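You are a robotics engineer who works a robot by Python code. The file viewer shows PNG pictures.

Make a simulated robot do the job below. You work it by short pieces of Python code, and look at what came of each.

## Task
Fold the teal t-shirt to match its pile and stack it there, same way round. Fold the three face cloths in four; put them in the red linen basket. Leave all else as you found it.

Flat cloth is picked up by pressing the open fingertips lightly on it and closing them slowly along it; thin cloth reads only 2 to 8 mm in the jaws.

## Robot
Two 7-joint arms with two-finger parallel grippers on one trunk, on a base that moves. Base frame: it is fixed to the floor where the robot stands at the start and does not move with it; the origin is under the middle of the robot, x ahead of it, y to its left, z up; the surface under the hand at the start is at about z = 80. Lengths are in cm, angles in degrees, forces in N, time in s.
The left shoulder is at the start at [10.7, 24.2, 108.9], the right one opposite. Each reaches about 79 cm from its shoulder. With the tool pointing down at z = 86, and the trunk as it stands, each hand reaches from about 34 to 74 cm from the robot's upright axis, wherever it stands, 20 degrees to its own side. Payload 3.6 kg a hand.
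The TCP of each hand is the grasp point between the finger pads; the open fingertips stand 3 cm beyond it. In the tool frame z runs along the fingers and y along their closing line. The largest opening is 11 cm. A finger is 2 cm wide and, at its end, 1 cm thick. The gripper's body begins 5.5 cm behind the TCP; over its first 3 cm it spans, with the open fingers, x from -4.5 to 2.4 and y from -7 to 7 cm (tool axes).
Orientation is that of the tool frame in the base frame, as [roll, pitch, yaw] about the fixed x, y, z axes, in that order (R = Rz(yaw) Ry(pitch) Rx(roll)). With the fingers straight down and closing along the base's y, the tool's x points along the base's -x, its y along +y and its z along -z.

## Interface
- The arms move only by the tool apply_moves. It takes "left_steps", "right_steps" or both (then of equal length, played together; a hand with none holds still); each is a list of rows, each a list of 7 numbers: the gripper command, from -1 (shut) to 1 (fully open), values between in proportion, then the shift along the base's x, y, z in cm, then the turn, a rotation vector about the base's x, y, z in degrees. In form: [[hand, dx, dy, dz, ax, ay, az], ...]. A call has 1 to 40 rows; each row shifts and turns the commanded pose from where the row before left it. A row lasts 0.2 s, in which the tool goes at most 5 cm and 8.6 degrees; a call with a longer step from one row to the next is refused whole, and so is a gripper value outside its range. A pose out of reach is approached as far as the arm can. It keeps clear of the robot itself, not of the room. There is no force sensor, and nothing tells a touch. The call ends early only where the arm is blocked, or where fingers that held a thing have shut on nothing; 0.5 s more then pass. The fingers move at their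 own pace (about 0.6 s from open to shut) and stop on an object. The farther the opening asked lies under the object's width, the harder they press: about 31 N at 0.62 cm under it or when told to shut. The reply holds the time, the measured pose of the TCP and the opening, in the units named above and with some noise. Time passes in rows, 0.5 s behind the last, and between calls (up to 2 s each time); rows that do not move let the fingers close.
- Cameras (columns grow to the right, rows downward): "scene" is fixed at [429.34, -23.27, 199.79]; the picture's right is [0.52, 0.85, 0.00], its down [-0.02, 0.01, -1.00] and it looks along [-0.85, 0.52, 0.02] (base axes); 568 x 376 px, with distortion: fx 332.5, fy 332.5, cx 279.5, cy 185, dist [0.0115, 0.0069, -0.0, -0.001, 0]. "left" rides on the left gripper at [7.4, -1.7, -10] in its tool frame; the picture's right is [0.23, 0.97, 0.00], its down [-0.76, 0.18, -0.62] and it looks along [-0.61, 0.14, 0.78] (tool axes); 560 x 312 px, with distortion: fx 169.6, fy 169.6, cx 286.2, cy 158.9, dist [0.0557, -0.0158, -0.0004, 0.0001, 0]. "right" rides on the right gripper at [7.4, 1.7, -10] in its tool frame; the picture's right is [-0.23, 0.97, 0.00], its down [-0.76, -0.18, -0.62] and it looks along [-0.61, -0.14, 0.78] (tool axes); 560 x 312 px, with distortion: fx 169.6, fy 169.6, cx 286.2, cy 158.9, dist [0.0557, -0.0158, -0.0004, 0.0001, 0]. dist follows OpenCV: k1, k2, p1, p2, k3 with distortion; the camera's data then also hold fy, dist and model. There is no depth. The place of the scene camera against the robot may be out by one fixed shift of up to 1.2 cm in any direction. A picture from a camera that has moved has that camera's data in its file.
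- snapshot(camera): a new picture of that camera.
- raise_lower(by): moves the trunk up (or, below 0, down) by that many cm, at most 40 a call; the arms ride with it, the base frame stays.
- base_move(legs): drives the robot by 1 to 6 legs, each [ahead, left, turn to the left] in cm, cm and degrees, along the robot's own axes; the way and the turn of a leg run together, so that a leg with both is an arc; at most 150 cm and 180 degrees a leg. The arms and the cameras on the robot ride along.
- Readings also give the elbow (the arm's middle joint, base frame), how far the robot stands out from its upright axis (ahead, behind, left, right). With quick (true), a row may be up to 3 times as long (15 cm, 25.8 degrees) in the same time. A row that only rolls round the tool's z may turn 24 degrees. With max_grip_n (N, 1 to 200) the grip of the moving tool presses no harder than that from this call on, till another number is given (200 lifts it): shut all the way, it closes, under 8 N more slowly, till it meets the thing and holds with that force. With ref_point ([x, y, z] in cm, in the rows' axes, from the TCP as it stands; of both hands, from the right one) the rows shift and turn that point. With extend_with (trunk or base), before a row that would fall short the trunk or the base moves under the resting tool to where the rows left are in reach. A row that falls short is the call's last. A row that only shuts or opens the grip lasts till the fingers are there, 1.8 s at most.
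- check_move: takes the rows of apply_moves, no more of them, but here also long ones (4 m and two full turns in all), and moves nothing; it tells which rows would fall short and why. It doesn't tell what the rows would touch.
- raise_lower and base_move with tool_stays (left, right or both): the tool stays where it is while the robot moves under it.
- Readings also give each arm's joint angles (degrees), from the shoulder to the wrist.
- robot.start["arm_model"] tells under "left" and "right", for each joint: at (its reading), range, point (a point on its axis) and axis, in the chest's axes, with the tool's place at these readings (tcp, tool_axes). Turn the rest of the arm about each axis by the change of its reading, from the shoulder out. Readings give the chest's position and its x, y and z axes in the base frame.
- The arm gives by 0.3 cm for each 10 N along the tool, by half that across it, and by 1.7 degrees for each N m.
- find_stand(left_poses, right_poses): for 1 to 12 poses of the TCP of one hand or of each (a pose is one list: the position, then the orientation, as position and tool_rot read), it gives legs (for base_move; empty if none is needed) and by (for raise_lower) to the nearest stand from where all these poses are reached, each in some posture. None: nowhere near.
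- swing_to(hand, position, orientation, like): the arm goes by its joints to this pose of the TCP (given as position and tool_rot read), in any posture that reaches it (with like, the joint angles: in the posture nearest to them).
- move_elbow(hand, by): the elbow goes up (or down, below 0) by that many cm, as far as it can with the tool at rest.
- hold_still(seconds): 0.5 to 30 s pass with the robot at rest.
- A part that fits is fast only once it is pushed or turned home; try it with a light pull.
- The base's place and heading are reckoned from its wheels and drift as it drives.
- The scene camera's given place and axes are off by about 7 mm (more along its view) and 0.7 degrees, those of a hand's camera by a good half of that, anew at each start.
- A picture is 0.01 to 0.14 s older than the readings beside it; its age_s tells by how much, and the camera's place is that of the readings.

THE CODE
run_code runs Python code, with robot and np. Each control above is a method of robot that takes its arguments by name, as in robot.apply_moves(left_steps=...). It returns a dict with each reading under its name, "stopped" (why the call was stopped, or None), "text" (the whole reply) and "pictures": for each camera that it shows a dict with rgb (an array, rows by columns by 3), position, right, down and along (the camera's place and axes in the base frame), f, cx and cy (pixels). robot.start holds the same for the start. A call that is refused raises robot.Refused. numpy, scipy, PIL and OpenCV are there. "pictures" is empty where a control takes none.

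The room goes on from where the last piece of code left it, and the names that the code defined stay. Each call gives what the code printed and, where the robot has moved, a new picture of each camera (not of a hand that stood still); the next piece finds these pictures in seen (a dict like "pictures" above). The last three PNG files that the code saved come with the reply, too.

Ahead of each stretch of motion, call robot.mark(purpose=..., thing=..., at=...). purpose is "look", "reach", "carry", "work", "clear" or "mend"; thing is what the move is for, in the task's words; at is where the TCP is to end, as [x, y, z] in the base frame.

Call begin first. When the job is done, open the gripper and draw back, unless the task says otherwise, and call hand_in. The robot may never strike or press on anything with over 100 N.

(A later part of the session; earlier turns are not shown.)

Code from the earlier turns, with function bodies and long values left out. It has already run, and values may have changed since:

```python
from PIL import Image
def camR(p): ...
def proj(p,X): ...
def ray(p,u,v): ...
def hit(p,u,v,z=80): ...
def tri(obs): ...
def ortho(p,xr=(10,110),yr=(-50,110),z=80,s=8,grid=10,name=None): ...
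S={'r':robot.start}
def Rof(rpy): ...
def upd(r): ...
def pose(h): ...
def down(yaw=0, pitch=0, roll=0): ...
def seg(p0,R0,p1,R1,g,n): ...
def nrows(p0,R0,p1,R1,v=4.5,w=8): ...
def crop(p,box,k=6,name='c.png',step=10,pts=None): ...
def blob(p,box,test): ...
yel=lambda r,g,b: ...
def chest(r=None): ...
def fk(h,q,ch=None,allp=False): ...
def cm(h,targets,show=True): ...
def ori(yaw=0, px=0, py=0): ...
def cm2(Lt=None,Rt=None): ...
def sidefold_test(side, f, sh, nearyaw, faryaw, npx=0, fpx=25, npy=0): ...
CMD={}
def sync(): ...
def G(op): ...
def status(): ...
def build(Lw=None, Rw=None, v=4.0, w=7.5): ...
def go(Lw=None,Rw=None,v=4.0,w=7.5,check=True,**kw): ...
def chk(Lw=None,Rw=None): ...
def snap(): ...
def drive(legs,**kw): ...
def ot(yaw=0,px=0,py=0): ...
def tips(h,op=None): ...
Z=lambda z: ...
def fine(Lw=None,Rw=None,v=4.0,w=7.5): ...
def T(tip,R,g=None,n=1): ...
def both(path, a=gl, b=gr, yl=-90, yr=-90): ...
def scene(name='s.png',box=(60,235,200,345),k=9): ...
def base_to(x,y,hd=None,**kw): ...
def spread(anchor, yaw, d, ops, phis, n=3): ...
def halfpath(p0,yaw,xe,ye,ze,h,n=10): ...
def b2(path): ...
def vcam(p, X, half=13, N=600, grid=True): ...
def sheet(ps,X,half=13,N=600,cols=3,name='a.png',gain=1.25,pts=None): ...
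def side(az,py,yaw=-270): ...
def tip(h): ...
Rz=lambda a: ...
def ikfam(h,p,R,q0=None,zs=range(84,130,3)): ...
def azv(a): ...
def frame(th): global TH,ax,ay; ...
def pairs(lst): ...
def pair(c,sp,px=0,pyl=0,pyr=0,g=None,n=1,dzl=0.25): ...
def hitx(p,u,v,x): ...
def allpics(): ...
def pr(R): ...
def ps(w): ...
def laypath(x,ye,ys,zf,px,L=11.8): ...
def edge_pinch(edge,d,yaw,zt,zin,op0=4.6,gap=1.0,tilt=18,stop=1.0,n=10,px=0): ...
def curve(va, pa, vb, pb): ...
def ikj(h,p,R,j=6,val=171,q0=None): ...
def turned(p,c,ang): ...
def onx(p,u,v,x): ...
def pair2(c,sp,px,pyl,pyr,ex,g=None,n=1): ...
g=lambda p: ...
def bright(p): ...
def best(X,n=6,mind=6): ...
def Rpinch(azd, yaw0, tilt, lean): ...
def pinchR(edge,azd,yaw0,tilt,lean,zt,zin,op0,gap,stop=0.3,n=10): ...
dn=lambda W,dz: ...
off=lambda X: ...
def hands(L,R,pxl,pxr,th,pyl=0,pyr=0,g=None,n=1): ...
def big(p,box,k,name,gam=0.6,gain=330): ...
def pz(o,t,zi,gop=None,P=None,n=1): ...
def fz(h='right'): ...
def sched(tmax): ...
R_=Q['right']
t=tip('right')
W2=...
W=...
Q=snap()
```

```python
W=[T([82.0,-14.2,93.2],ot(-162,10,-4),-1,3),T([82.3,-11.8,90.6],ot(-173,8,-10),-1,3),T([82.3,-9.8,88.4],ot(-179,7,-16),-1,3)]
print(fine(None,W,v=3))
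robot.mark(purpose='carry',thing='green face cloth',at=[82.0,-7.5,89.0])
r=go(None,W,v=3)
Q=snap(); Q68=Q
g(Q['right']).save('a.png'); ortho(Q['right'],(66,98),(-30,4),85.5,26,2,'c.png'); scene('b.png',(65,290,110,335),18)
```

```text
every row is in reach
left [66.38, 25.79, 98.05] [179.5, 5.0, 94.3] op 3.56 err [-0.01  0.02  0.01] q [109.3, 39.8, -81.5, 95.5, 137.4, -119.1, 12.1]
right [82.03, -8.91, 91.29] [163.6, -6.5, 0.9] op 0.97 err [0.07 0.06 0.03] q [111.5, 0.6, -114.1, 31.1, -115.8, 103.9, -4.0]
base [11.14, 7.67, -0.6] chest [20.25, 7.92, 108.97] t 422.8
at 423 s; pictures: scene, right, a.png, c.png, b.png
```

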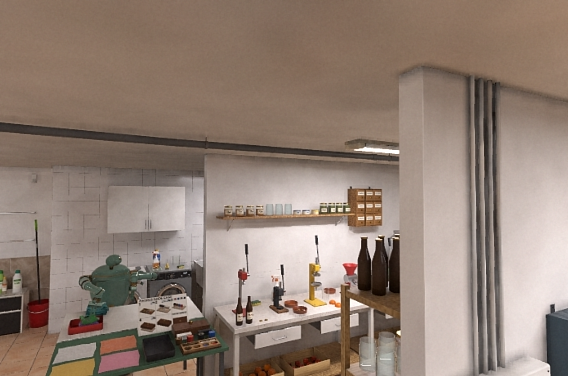

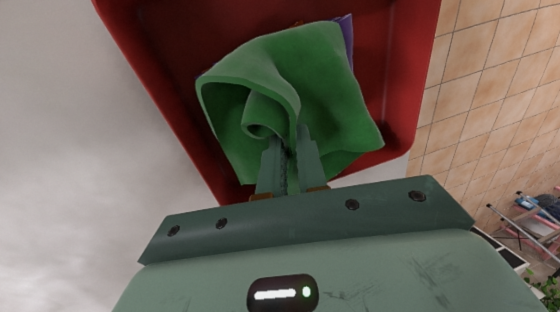

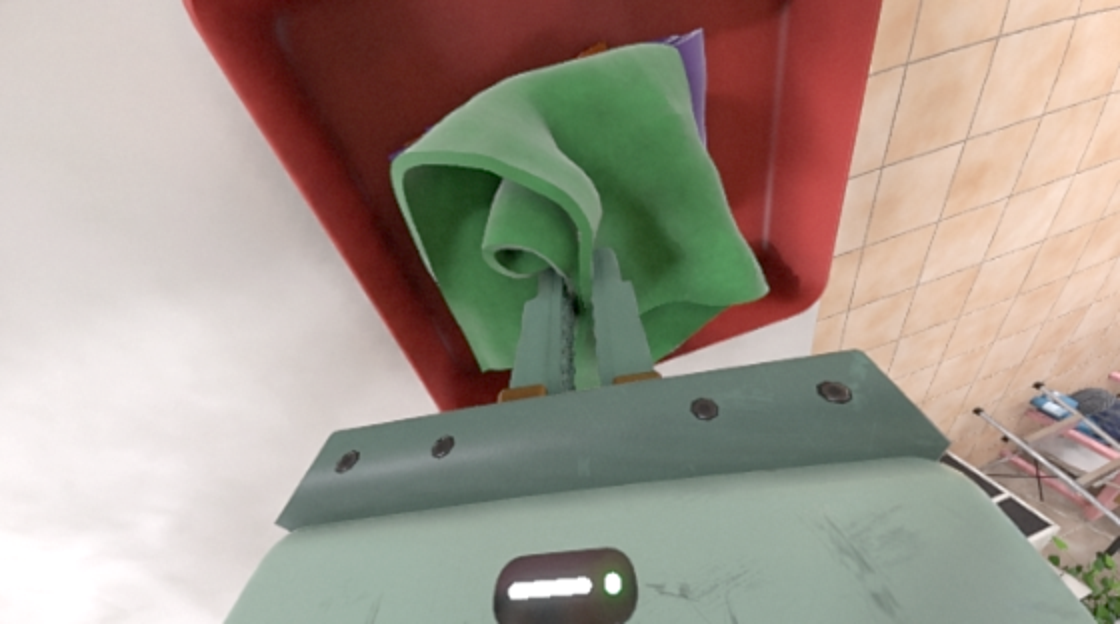

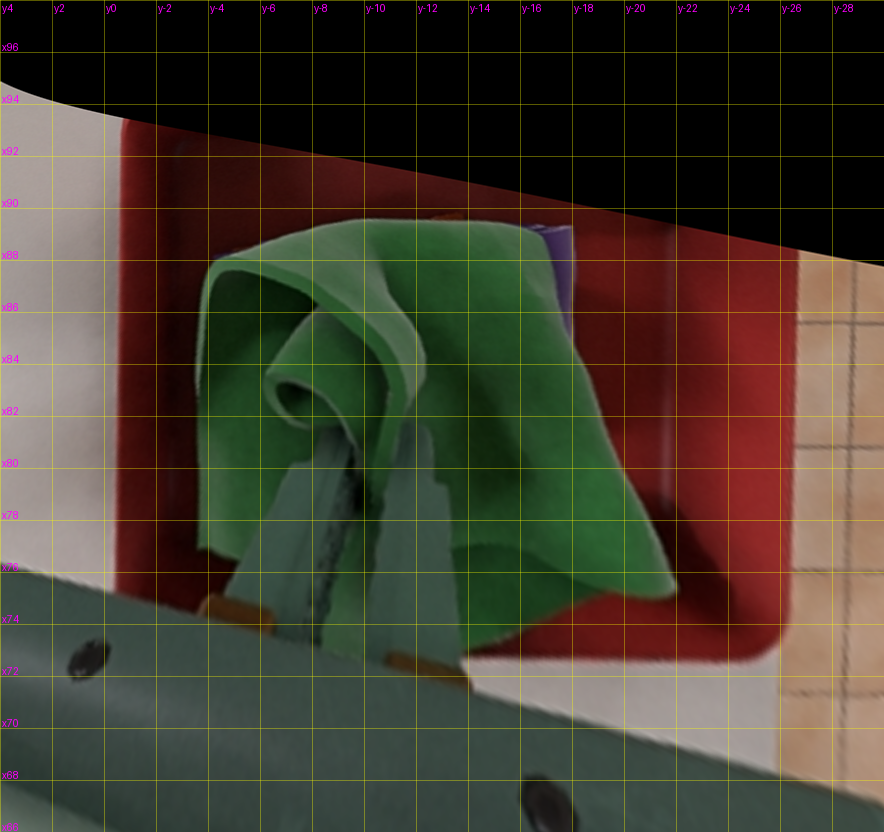

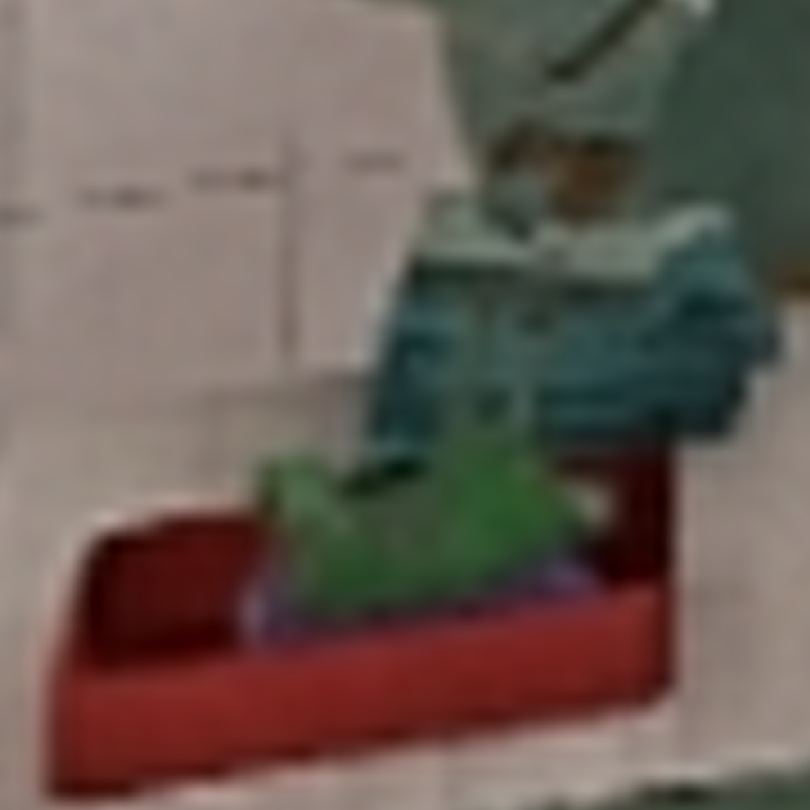

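```python
W=[T([83.0,-8.3,86.9],ot(-180,9,-18),-1,2),T([83.2,-6.9,85.9],ot(-180,9,-18),-1,3)]
print(fine(None,W,v=3))
robot.mark(purpose='carry',thing='green face cloth',at=[float(x) for x in W[-1][0]])
r=go(None,W,v=3)
Q=snap(); Q69=Q
g(Q['right']).save('a.png'); ortho(Q['right'],(66,98),(-30,4),85.5,26,2,'c.png')
```

```text
every row is in reach
left [66.37, 25.8, 98.05] [179.5, 5.0, 94.3] op 3.56 err [-0.02  0.03  0.01] q [109.1, 39.8, -81.5, 95.5, 137.2, -119.1, 12.0]
right [82.62, -5.96, 88.82] [161.5, -8.7, 1.1] op 1.01 err [-0.14  0.01  0.1 ] q [104.0, -13.6, -117.8, 6.6, -114.5, 101.9, -11.0]
base [11.14, 7.67, -0.6] chest [20.19, 7.92, 109.05] t 424.5
at 425 s; pictures: scene, right, a.png, c.png
```

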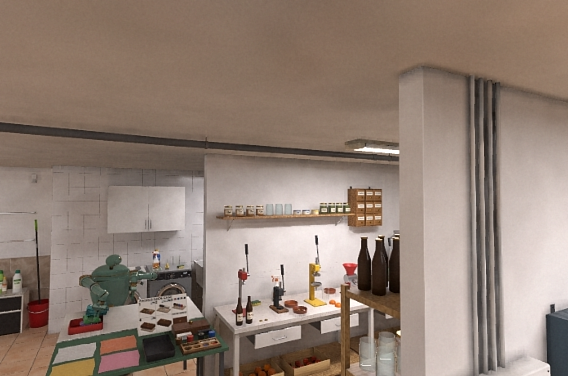

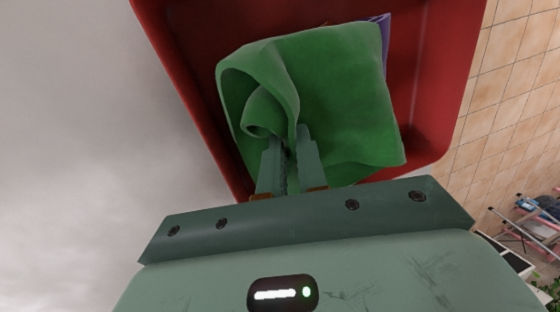

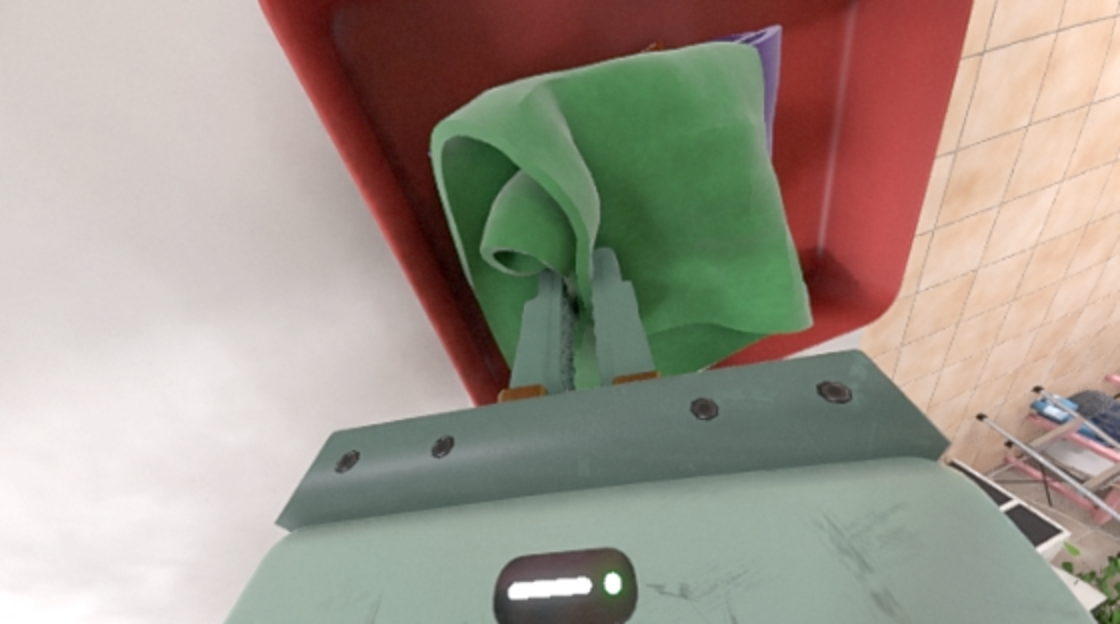

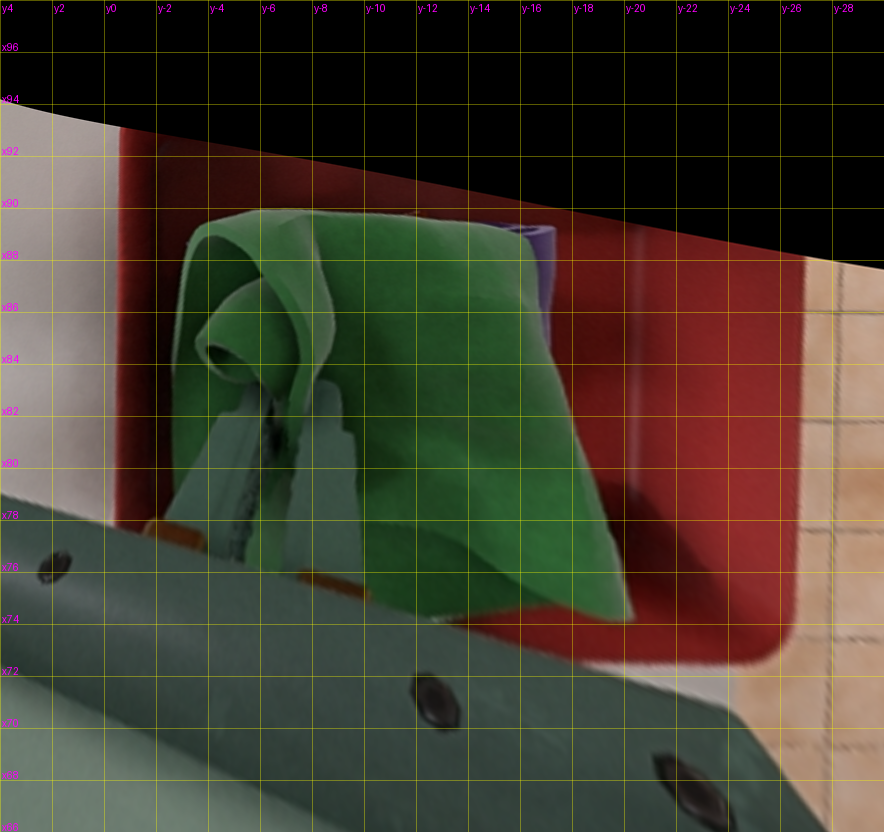

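```python
Pi=np.array([83.05,-7.35,86.05])
def po(o,py,dz=0,dy=0,dx=0,px=9,n=1):
    R=ot(-180,px,py); e=R.apply([0,1,0]); e=e*np.sign(-e[1])
    return T(Pi+np.array([dx,dy,dz])-e*o/2,R,G(o),n)
W=[po(1.7,-16),po(2.5,-13),po(3.3,-9),po(3.6,-6,0.5,0.2),po(3.8,-3,1.6,0.5),po(4.0,0,3.5,0.5,-0.3,10),T([82.5,-8,93],ot(-180,13,0),G(4.2),2),T([82.3,-10.5,96],ot(-180,15,0),G(4.2),2)]
print(fine(None,W,v=3))
robot.mark(purpose='clear',thing='green face cloth',at=[float(x) for x in W[-1][0]])
r=go(None,W,v=3)
Q=snap(); Q70=Q
g(Q['right']).save('a.png'); ortho(Q['right'],(66,98),(-30,4),85.5,26,2,'c.png'); scene('b.png',(65,290,110,335),18)
```

```text
every row is in reach
left [66.38, 25.82, 98.03] [179.5, 5.0, 94.3] op 3.56 err [-0.01  0.05 -0.01] q [109.3, 39.9, -81.5, 95.5, 137.3, -119.1, 12.1]
right [81.55, -10.46, 98.98] [180.0, -15.0, -2.1] op 4.28 err [0.03 0.01 0.08] q [119.5, 19.3, -103.2, 55.9, -111.4, 95.1, 8.6]
base [11.14, 7.67, -0.6] chest [20.26, 7.96, 108.97] t 427.0
at 427 s; pictures: scene, right, a.png, c.png, b.png
```

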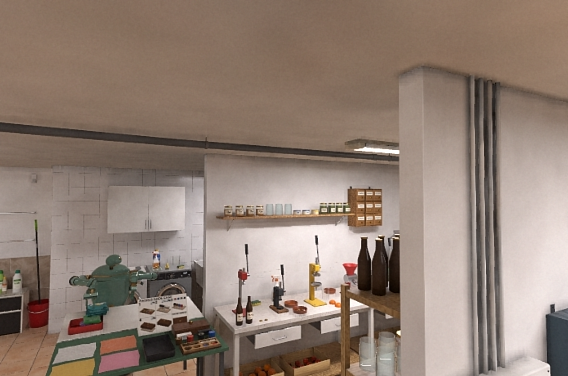

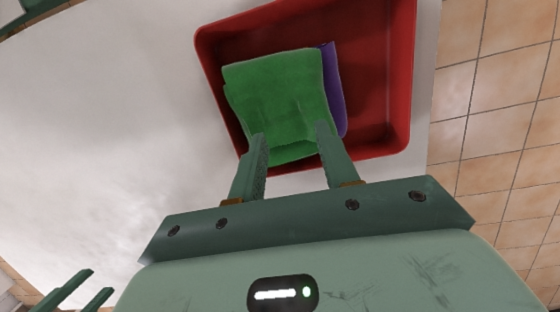

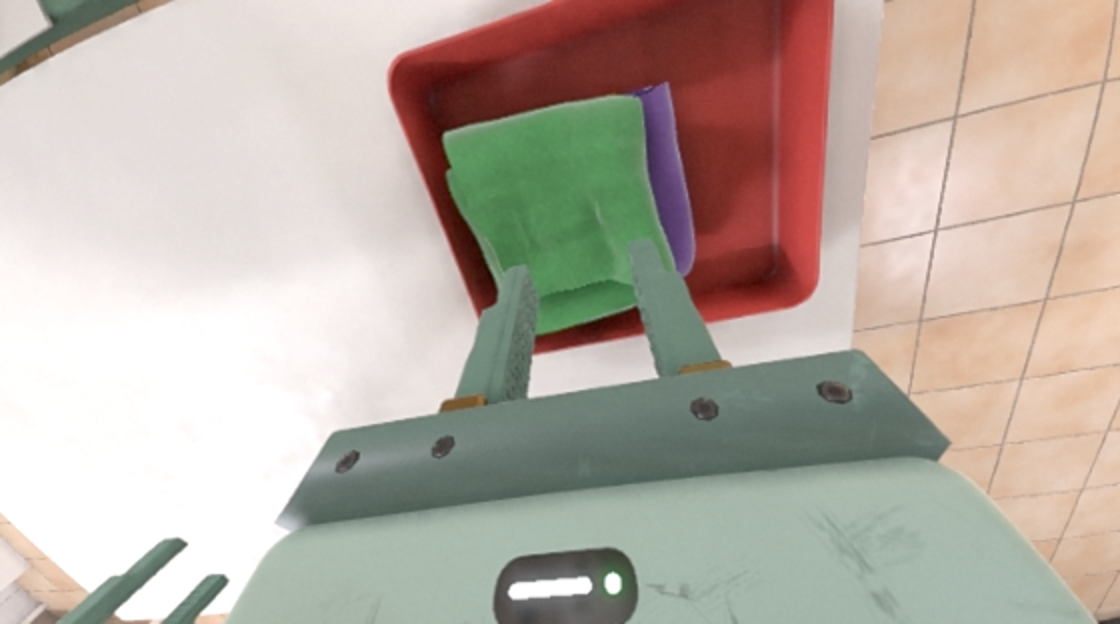

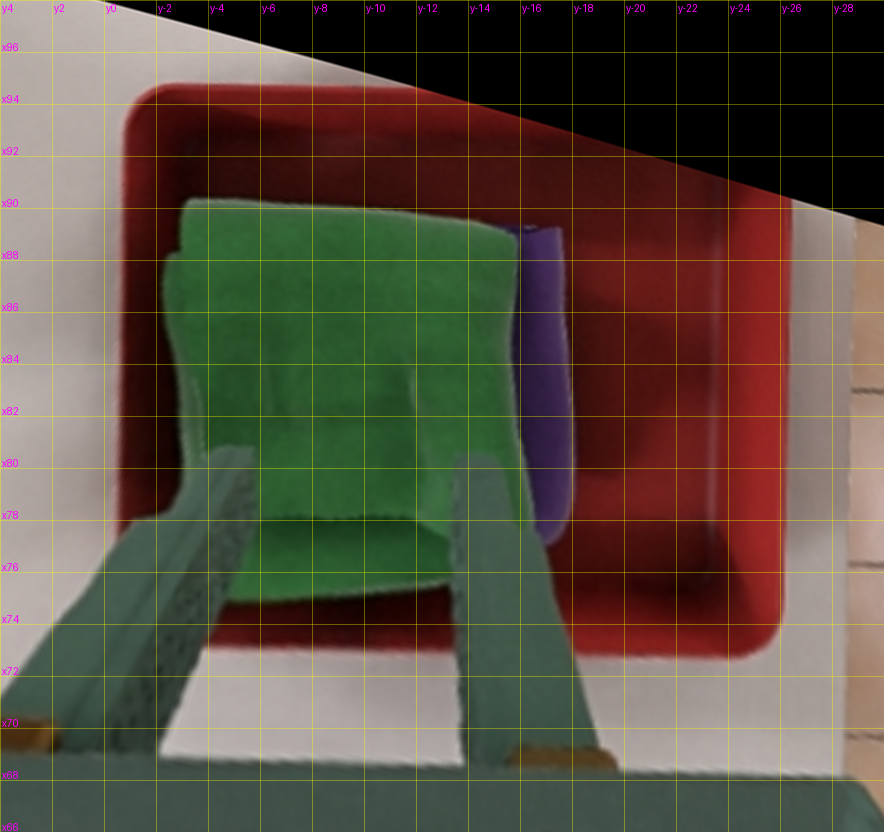

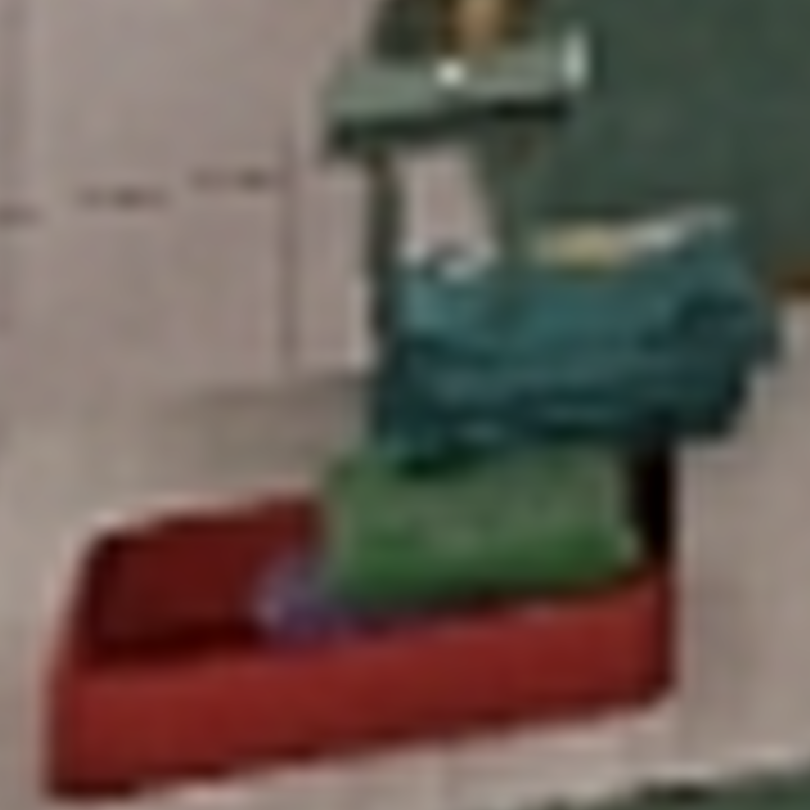

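```python
W=[T([78,-8,97.5],ot(-180,16,0),G(6),2),T([74.5,-5.5,98],ot(-180,17,0),G(7),2)]
print(fine(None,W,v=3))
robot.mark(purpose='clear',thing='green face cloth',at=[float(x) for x in W[-1][0]])
r=go(None,W,v=3)
Q=snap(); Q71=Q
g(Q['right']).save('a.png'); ortho(Q['right'],(68,94),(-24,2),86,36,2,'c.png'); big(Q['right'],(230,0,380,120),8,'b.png',0.65,330)
```

```text
every row is in reach
left [66.39, 25.8, 98.03] [179.5, 5.0, 94.3] op 3.56 err [ 0.    0.03 -0.01] q [109.3, 39.9, -81.5, 95.5, 137.4, -119.1, 12.1]
right [73.66, -5.46, 100.97] [179.7, -16.9, -2.2] op 6.98 err [0.04 0.01 0.1 ] q [125.0, 25.2, -101.6, 83.3, -115.4, 97.3, 29.2]
base [11.14, 7.67, -0.6] chest [20.27, 7.94, 108.97] t 428.2
at 428 s; pictures: scene, right, a.png, c.png, b.png
```

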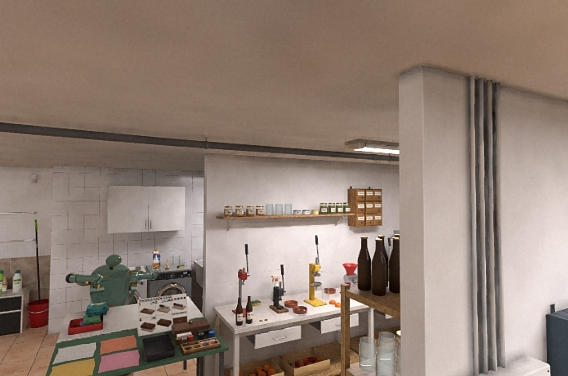

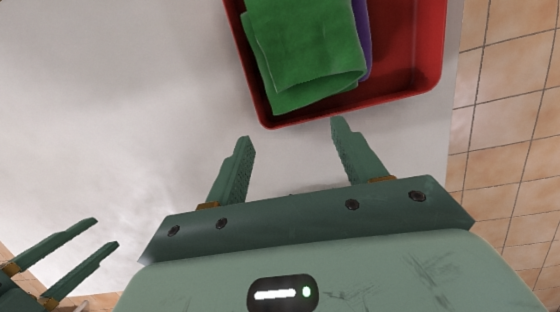

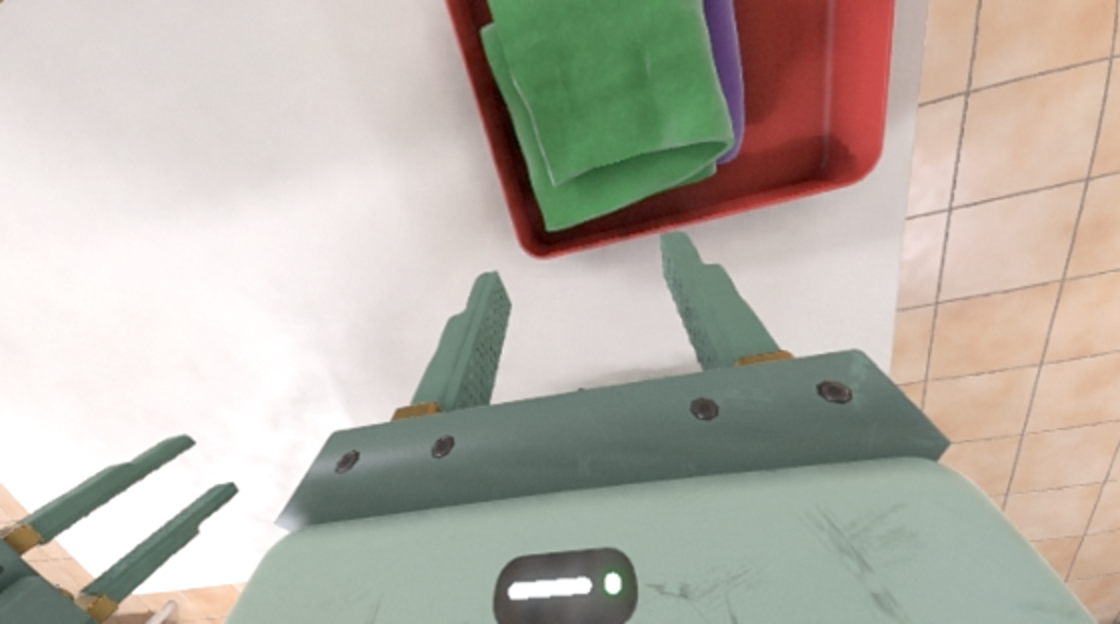

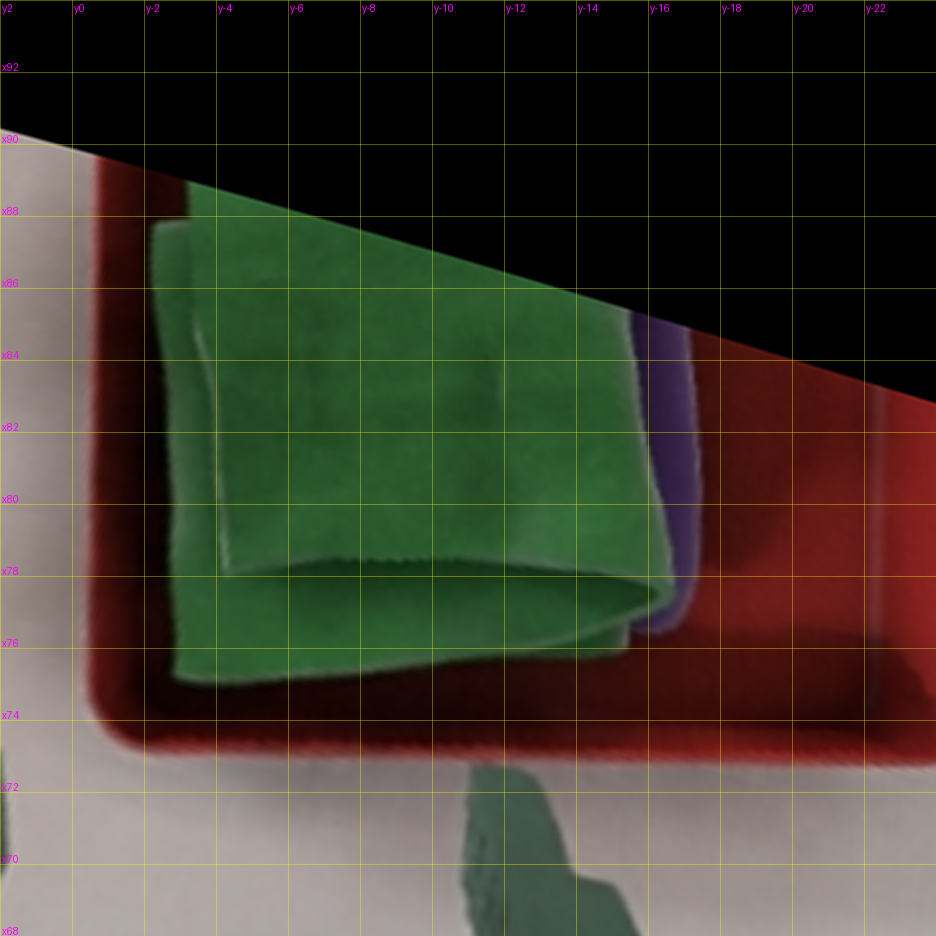

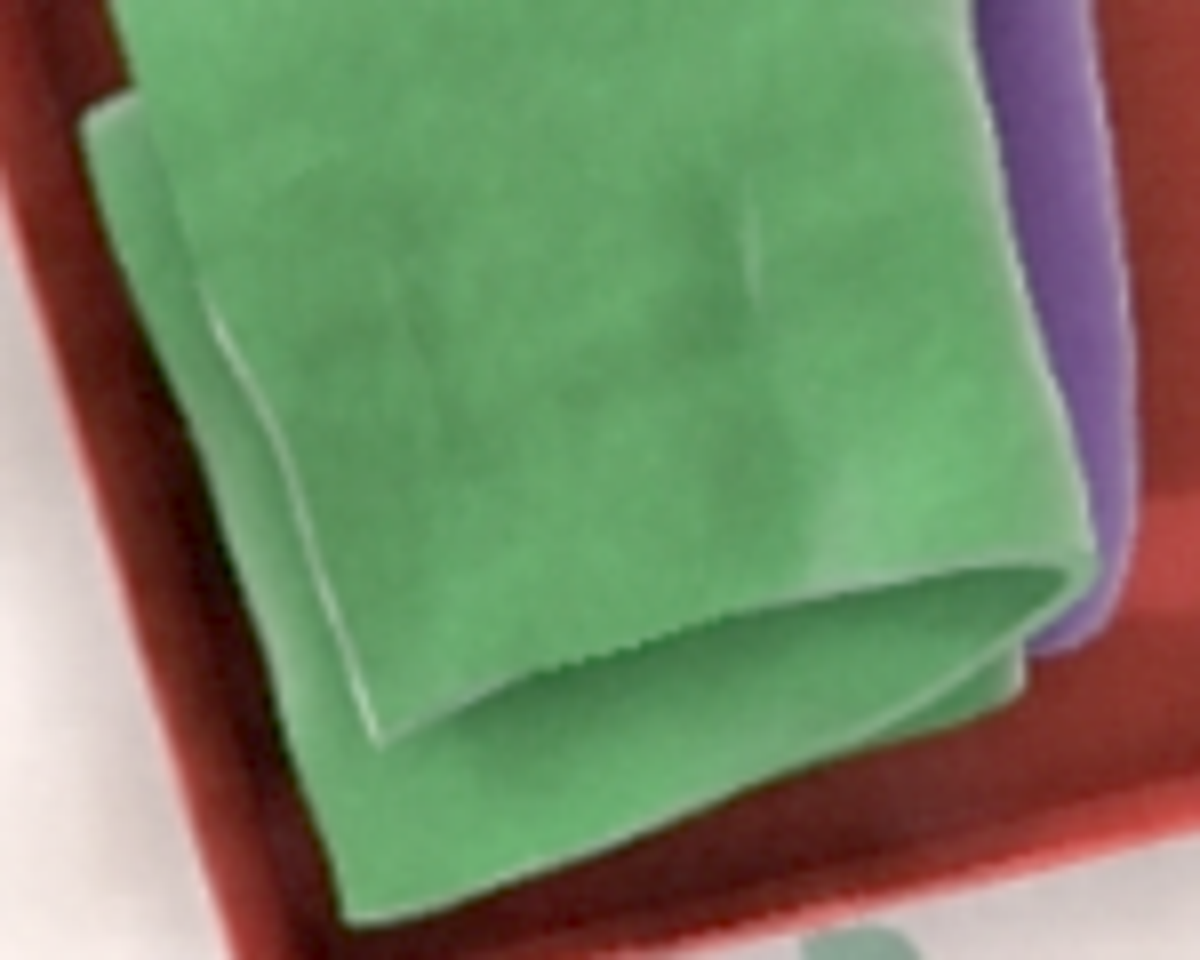

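```python
A,B=Q70['right'],Q71['right']
print(np.round(A['position'],1),np.round(B['position'],1))
for z in (84,86,88,90):
    I1=ortho(A,(72,92),(-20,0),z,24,2); I2=ortho(B,(72,92),(-20,0),z,24,2)
    globals()[f'o{z}']=(I1,I2)
I=Image.new('RGB',(480*4,960))
for i,z in enumerate((84,86,88,90)):
    for j in (0,1):
        J=globals()[f'o{z}'][j]; J=Image.fromarray(np.clip((np.asarray(J)/255.)**0.7*330,0,255).astype(np.uint8)); I.paste(J,(480*i,480*j))
I.save('a.png')
print(tri([(A,223.5,85),(B,241,15)]))
print(tri([(A,297.5,101),(B,323.7,24)]))
```

```text
[ 86.  -12.4 110.5] [ 77.7  -7.3 112.6]
(array([88.36, -2.09, 84.26]), [0.01, 0.01])
(array([ 83.86, -11.94,  86.81]), [0.03, 0.03])
at 428 s; pictures: a.png
```

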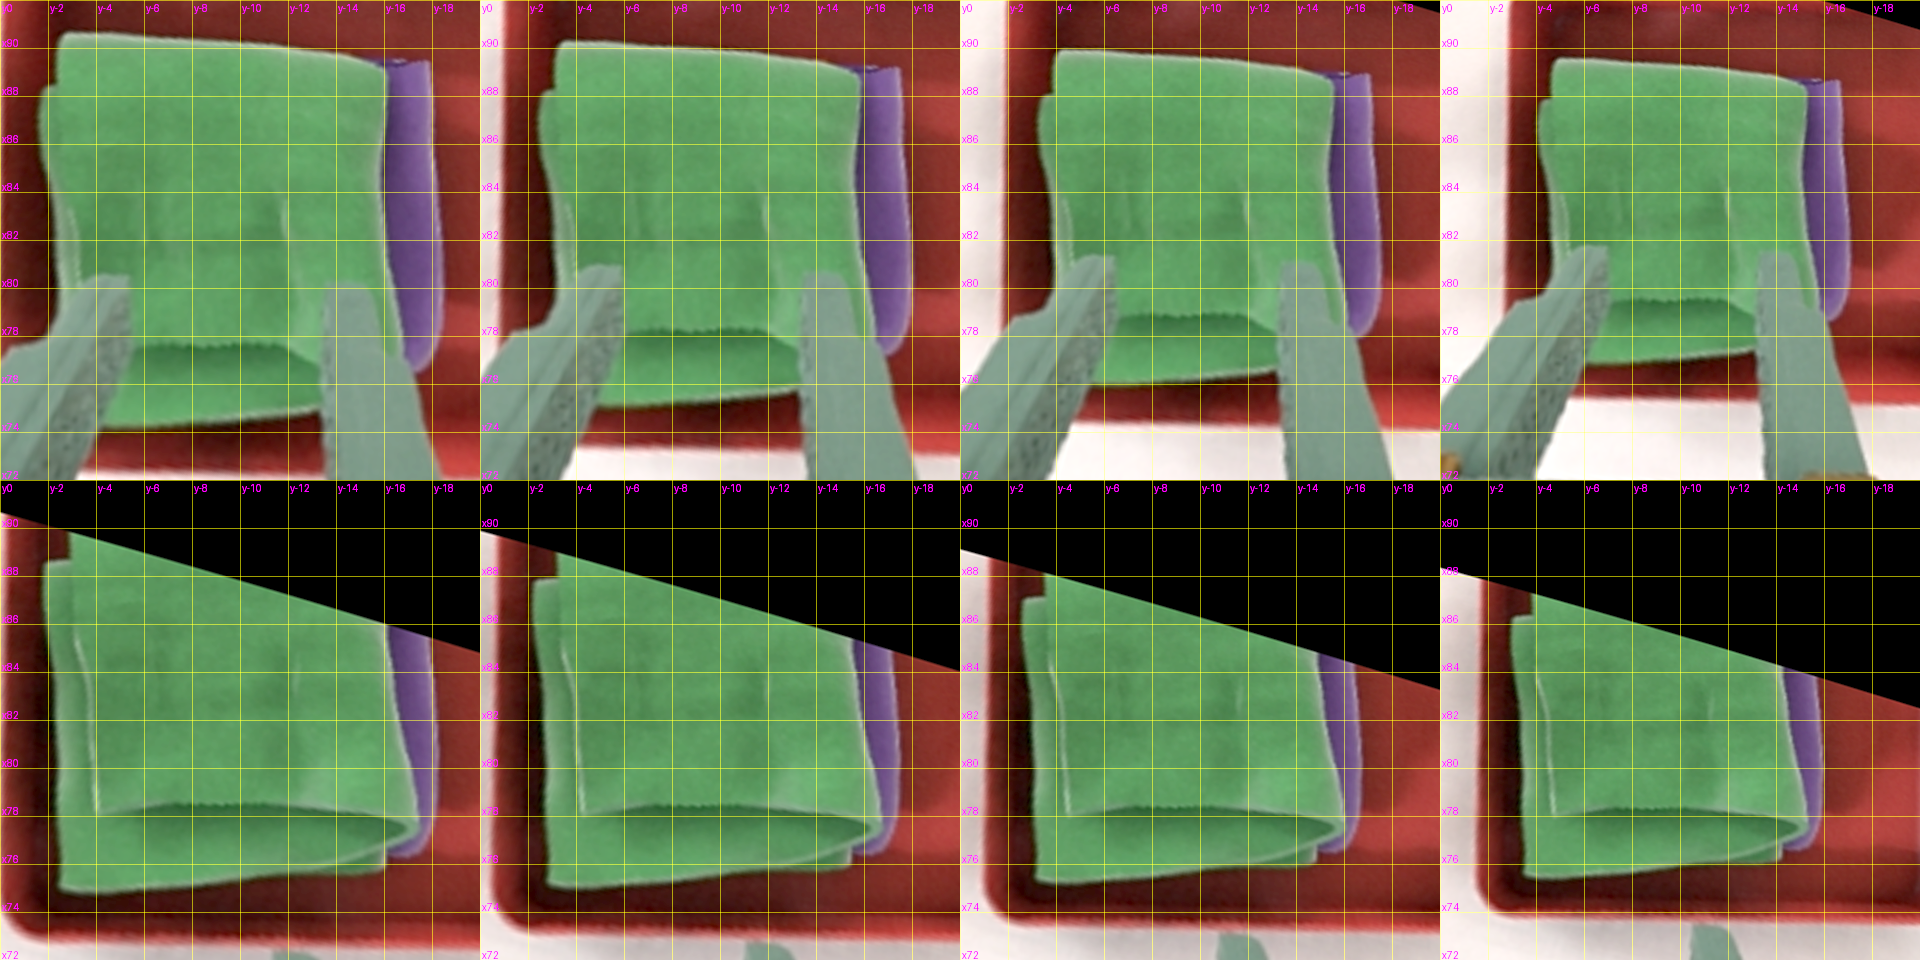

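```python
Wr=[T([66,-5.5,101],ot(-180,9,0),1,3),T([58,-6,103],ot(-180,0,0),1,3)]
pl,Rl=CMD['left']
Wl=[(pl+np.array([-4,1,3]),Rl,1,3),(pl+np.array([-9,2,6]),Rl,1,3)]
print(fine(Wl,Wr,v=3.5))
robot.mark(purpose='clear',thing='face cloths in the red linen basket',at=[float(x) for x in Wr[-1][0]])
r=go(Wl,Wr,v=3.5)
Q=snap(); Q72=Q
g(Q['right']).save('a.png'); g(Q['left']).save('b.png'); scene('c.png',(50,270,130,350),11)
```

```text
every row is in reach
left [57.31, 27.81, 103.98] [179.3, 5.2, 94.2] op 11.02 err [-0.08  0.04 -0.06] q [121.6, 50.6, -83.3, 114.3, 151.5, -121.7, 23.6]
right [57.97, -5.96, 106.08] [179.8, -0.3, -1.9] op 11.02 err [-0.03  0.04  0.08] q [134.4, 34.6, -96.5, 105.6, -102.0, 115.1, 33.5]
base [11.14, 7.67, -0.6] chest [20.26, 7.94, 108.97] t 429.8
at 430 s; pictures: scene, right, left, a.png, b.png, c.png
```

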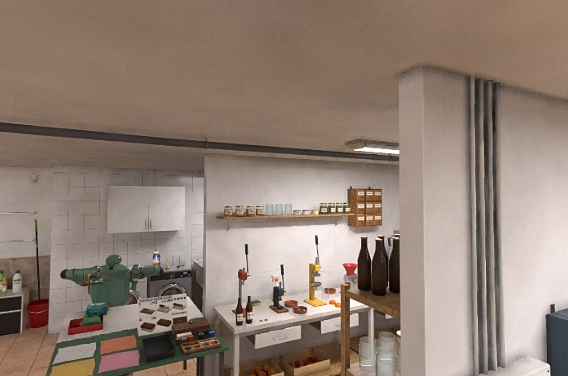

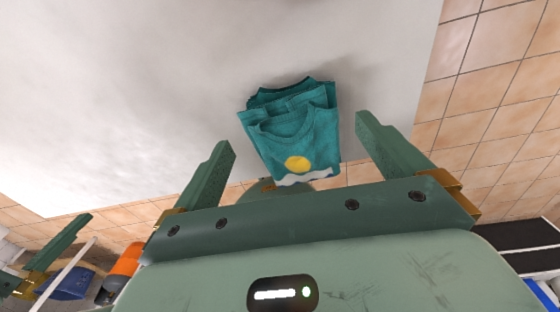

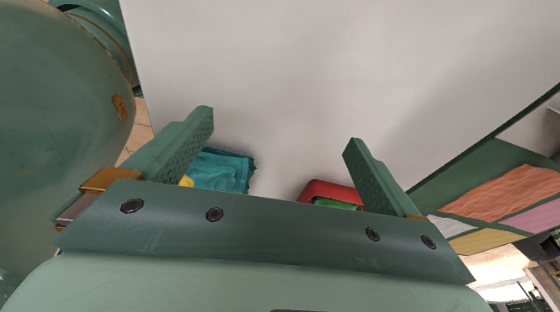

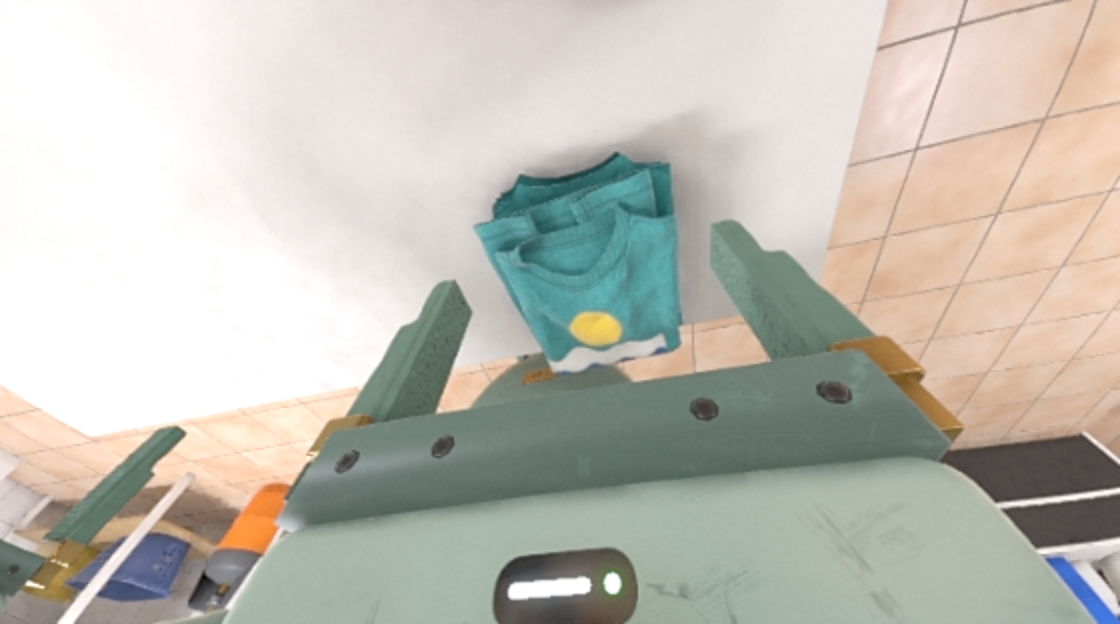

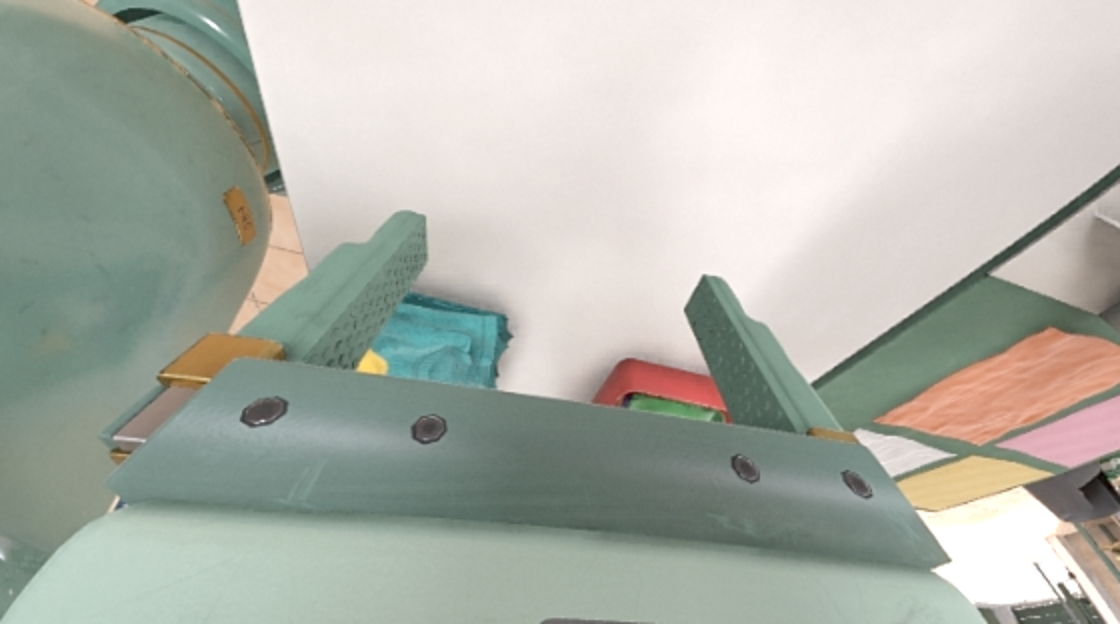

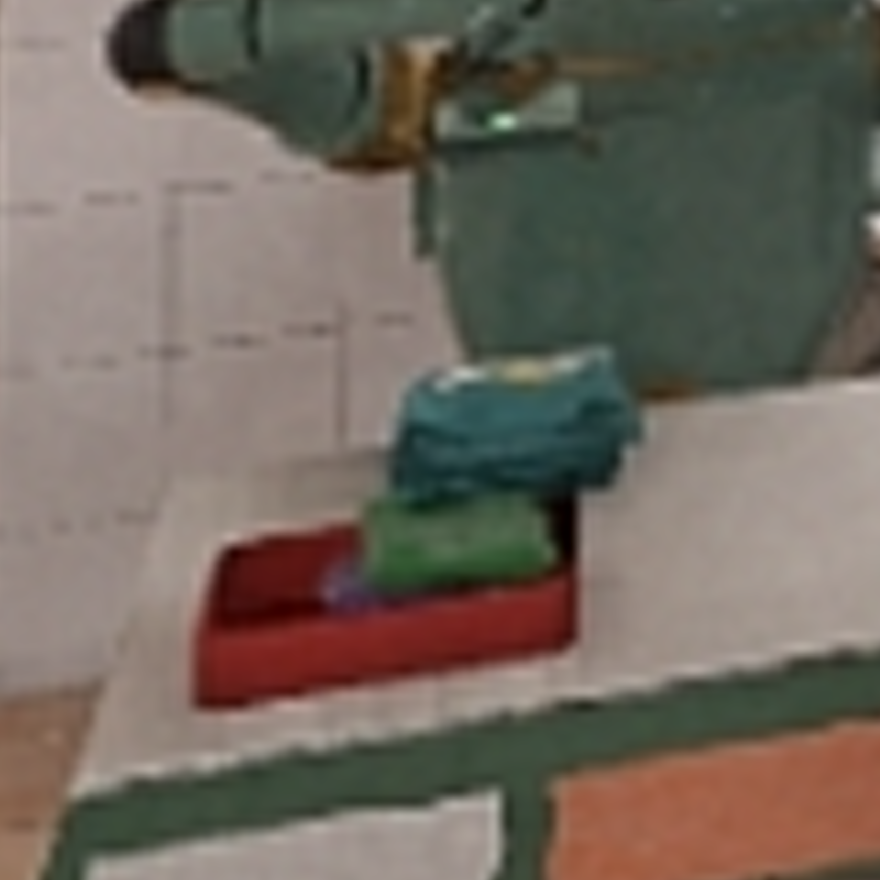

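```python
s0=robot.start['pictures']['scene']['rgb']; s1=robot.snapshot(camera='scene')['pictures']['scene']['rgb']
box=(0,200,260,376); I=Image.new('RGB',(260*5,176*10))
for i,s in enumerate((s0,s1)):
    I.paste(Image.fromarray(np.clip(s*1.3,0,255).astype(np.uint8)).crop(box).resize((1300,880),Image.BICUBIC),(0,880*i))
I.save('a.png')
```

```text
at 430 s; pictures: a.png
```

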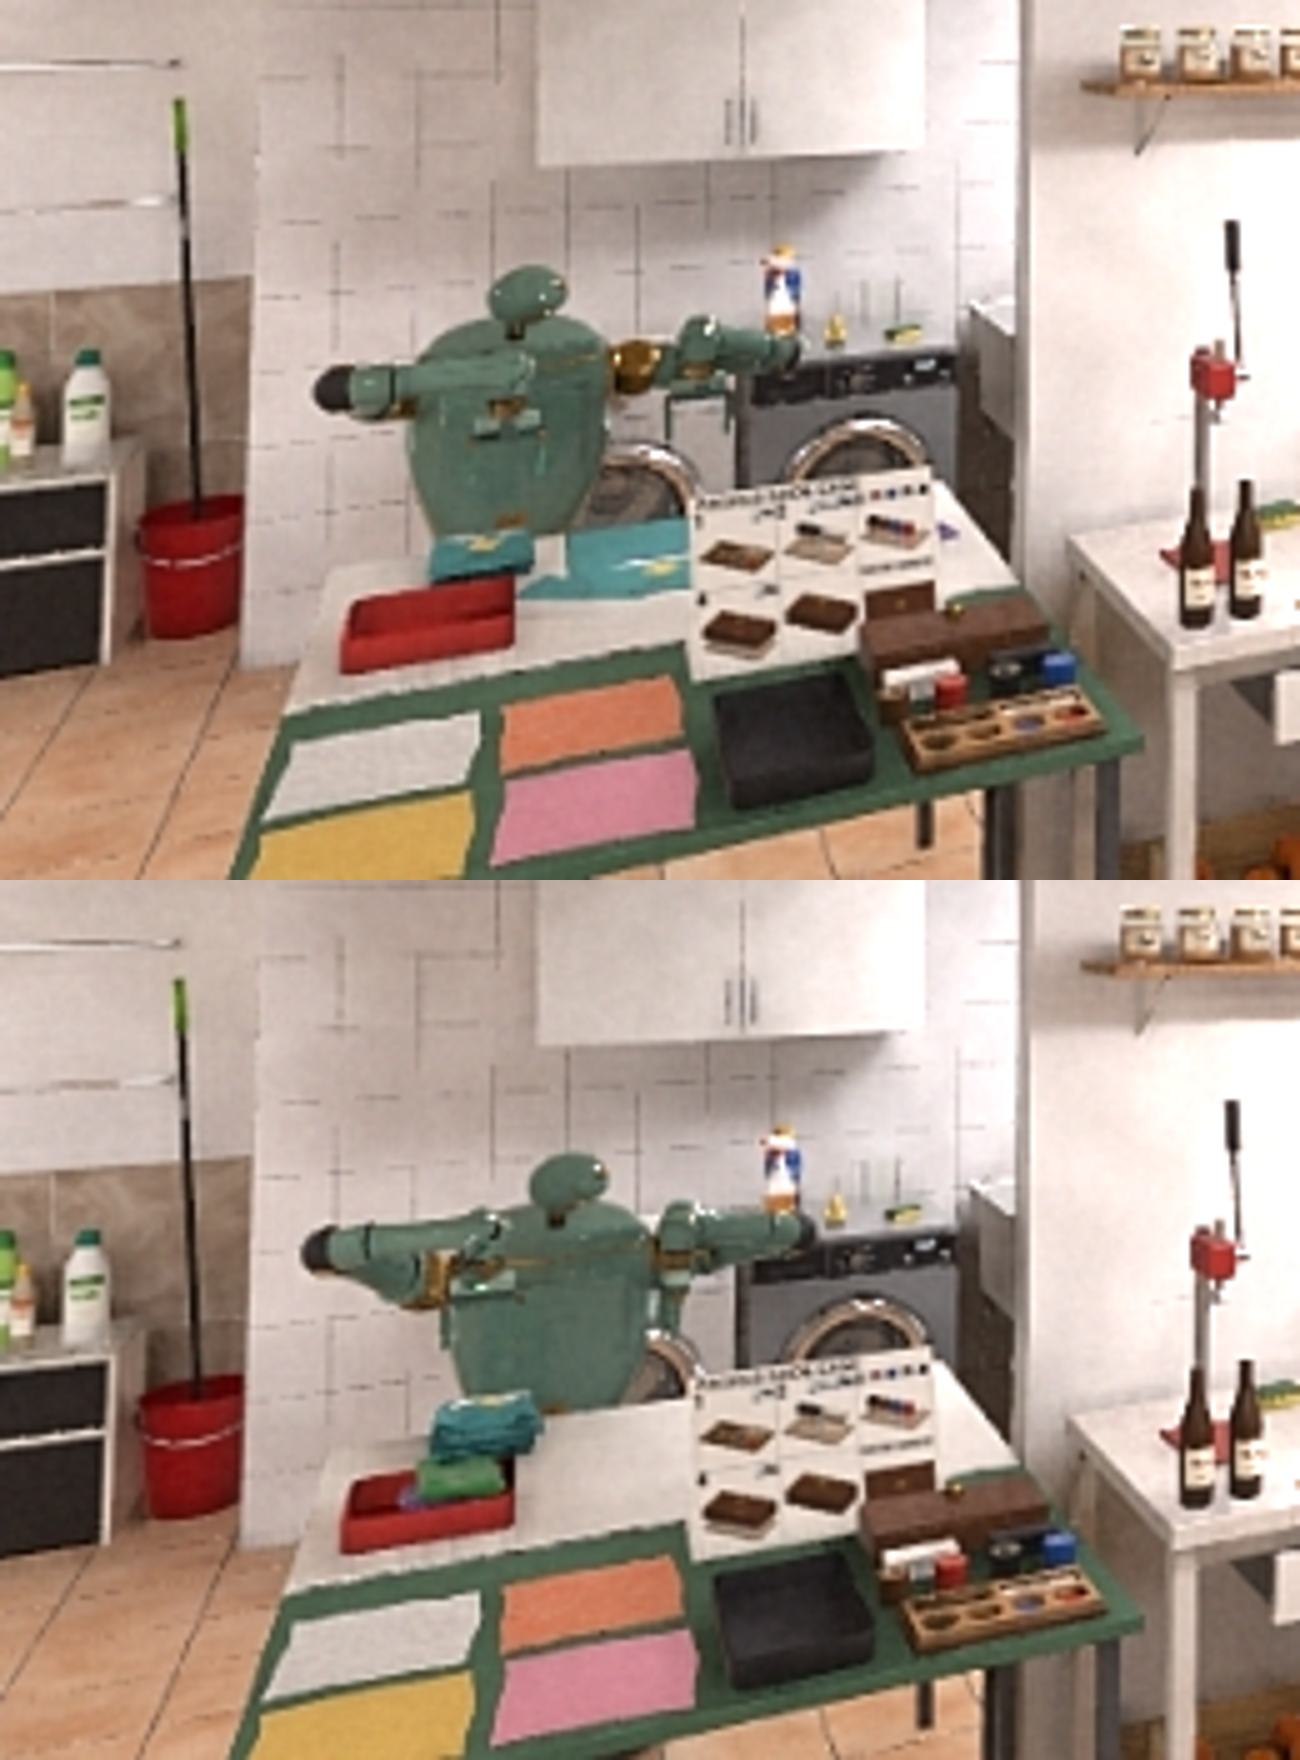

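Request:
hand_in()

```text
Handed in.
```

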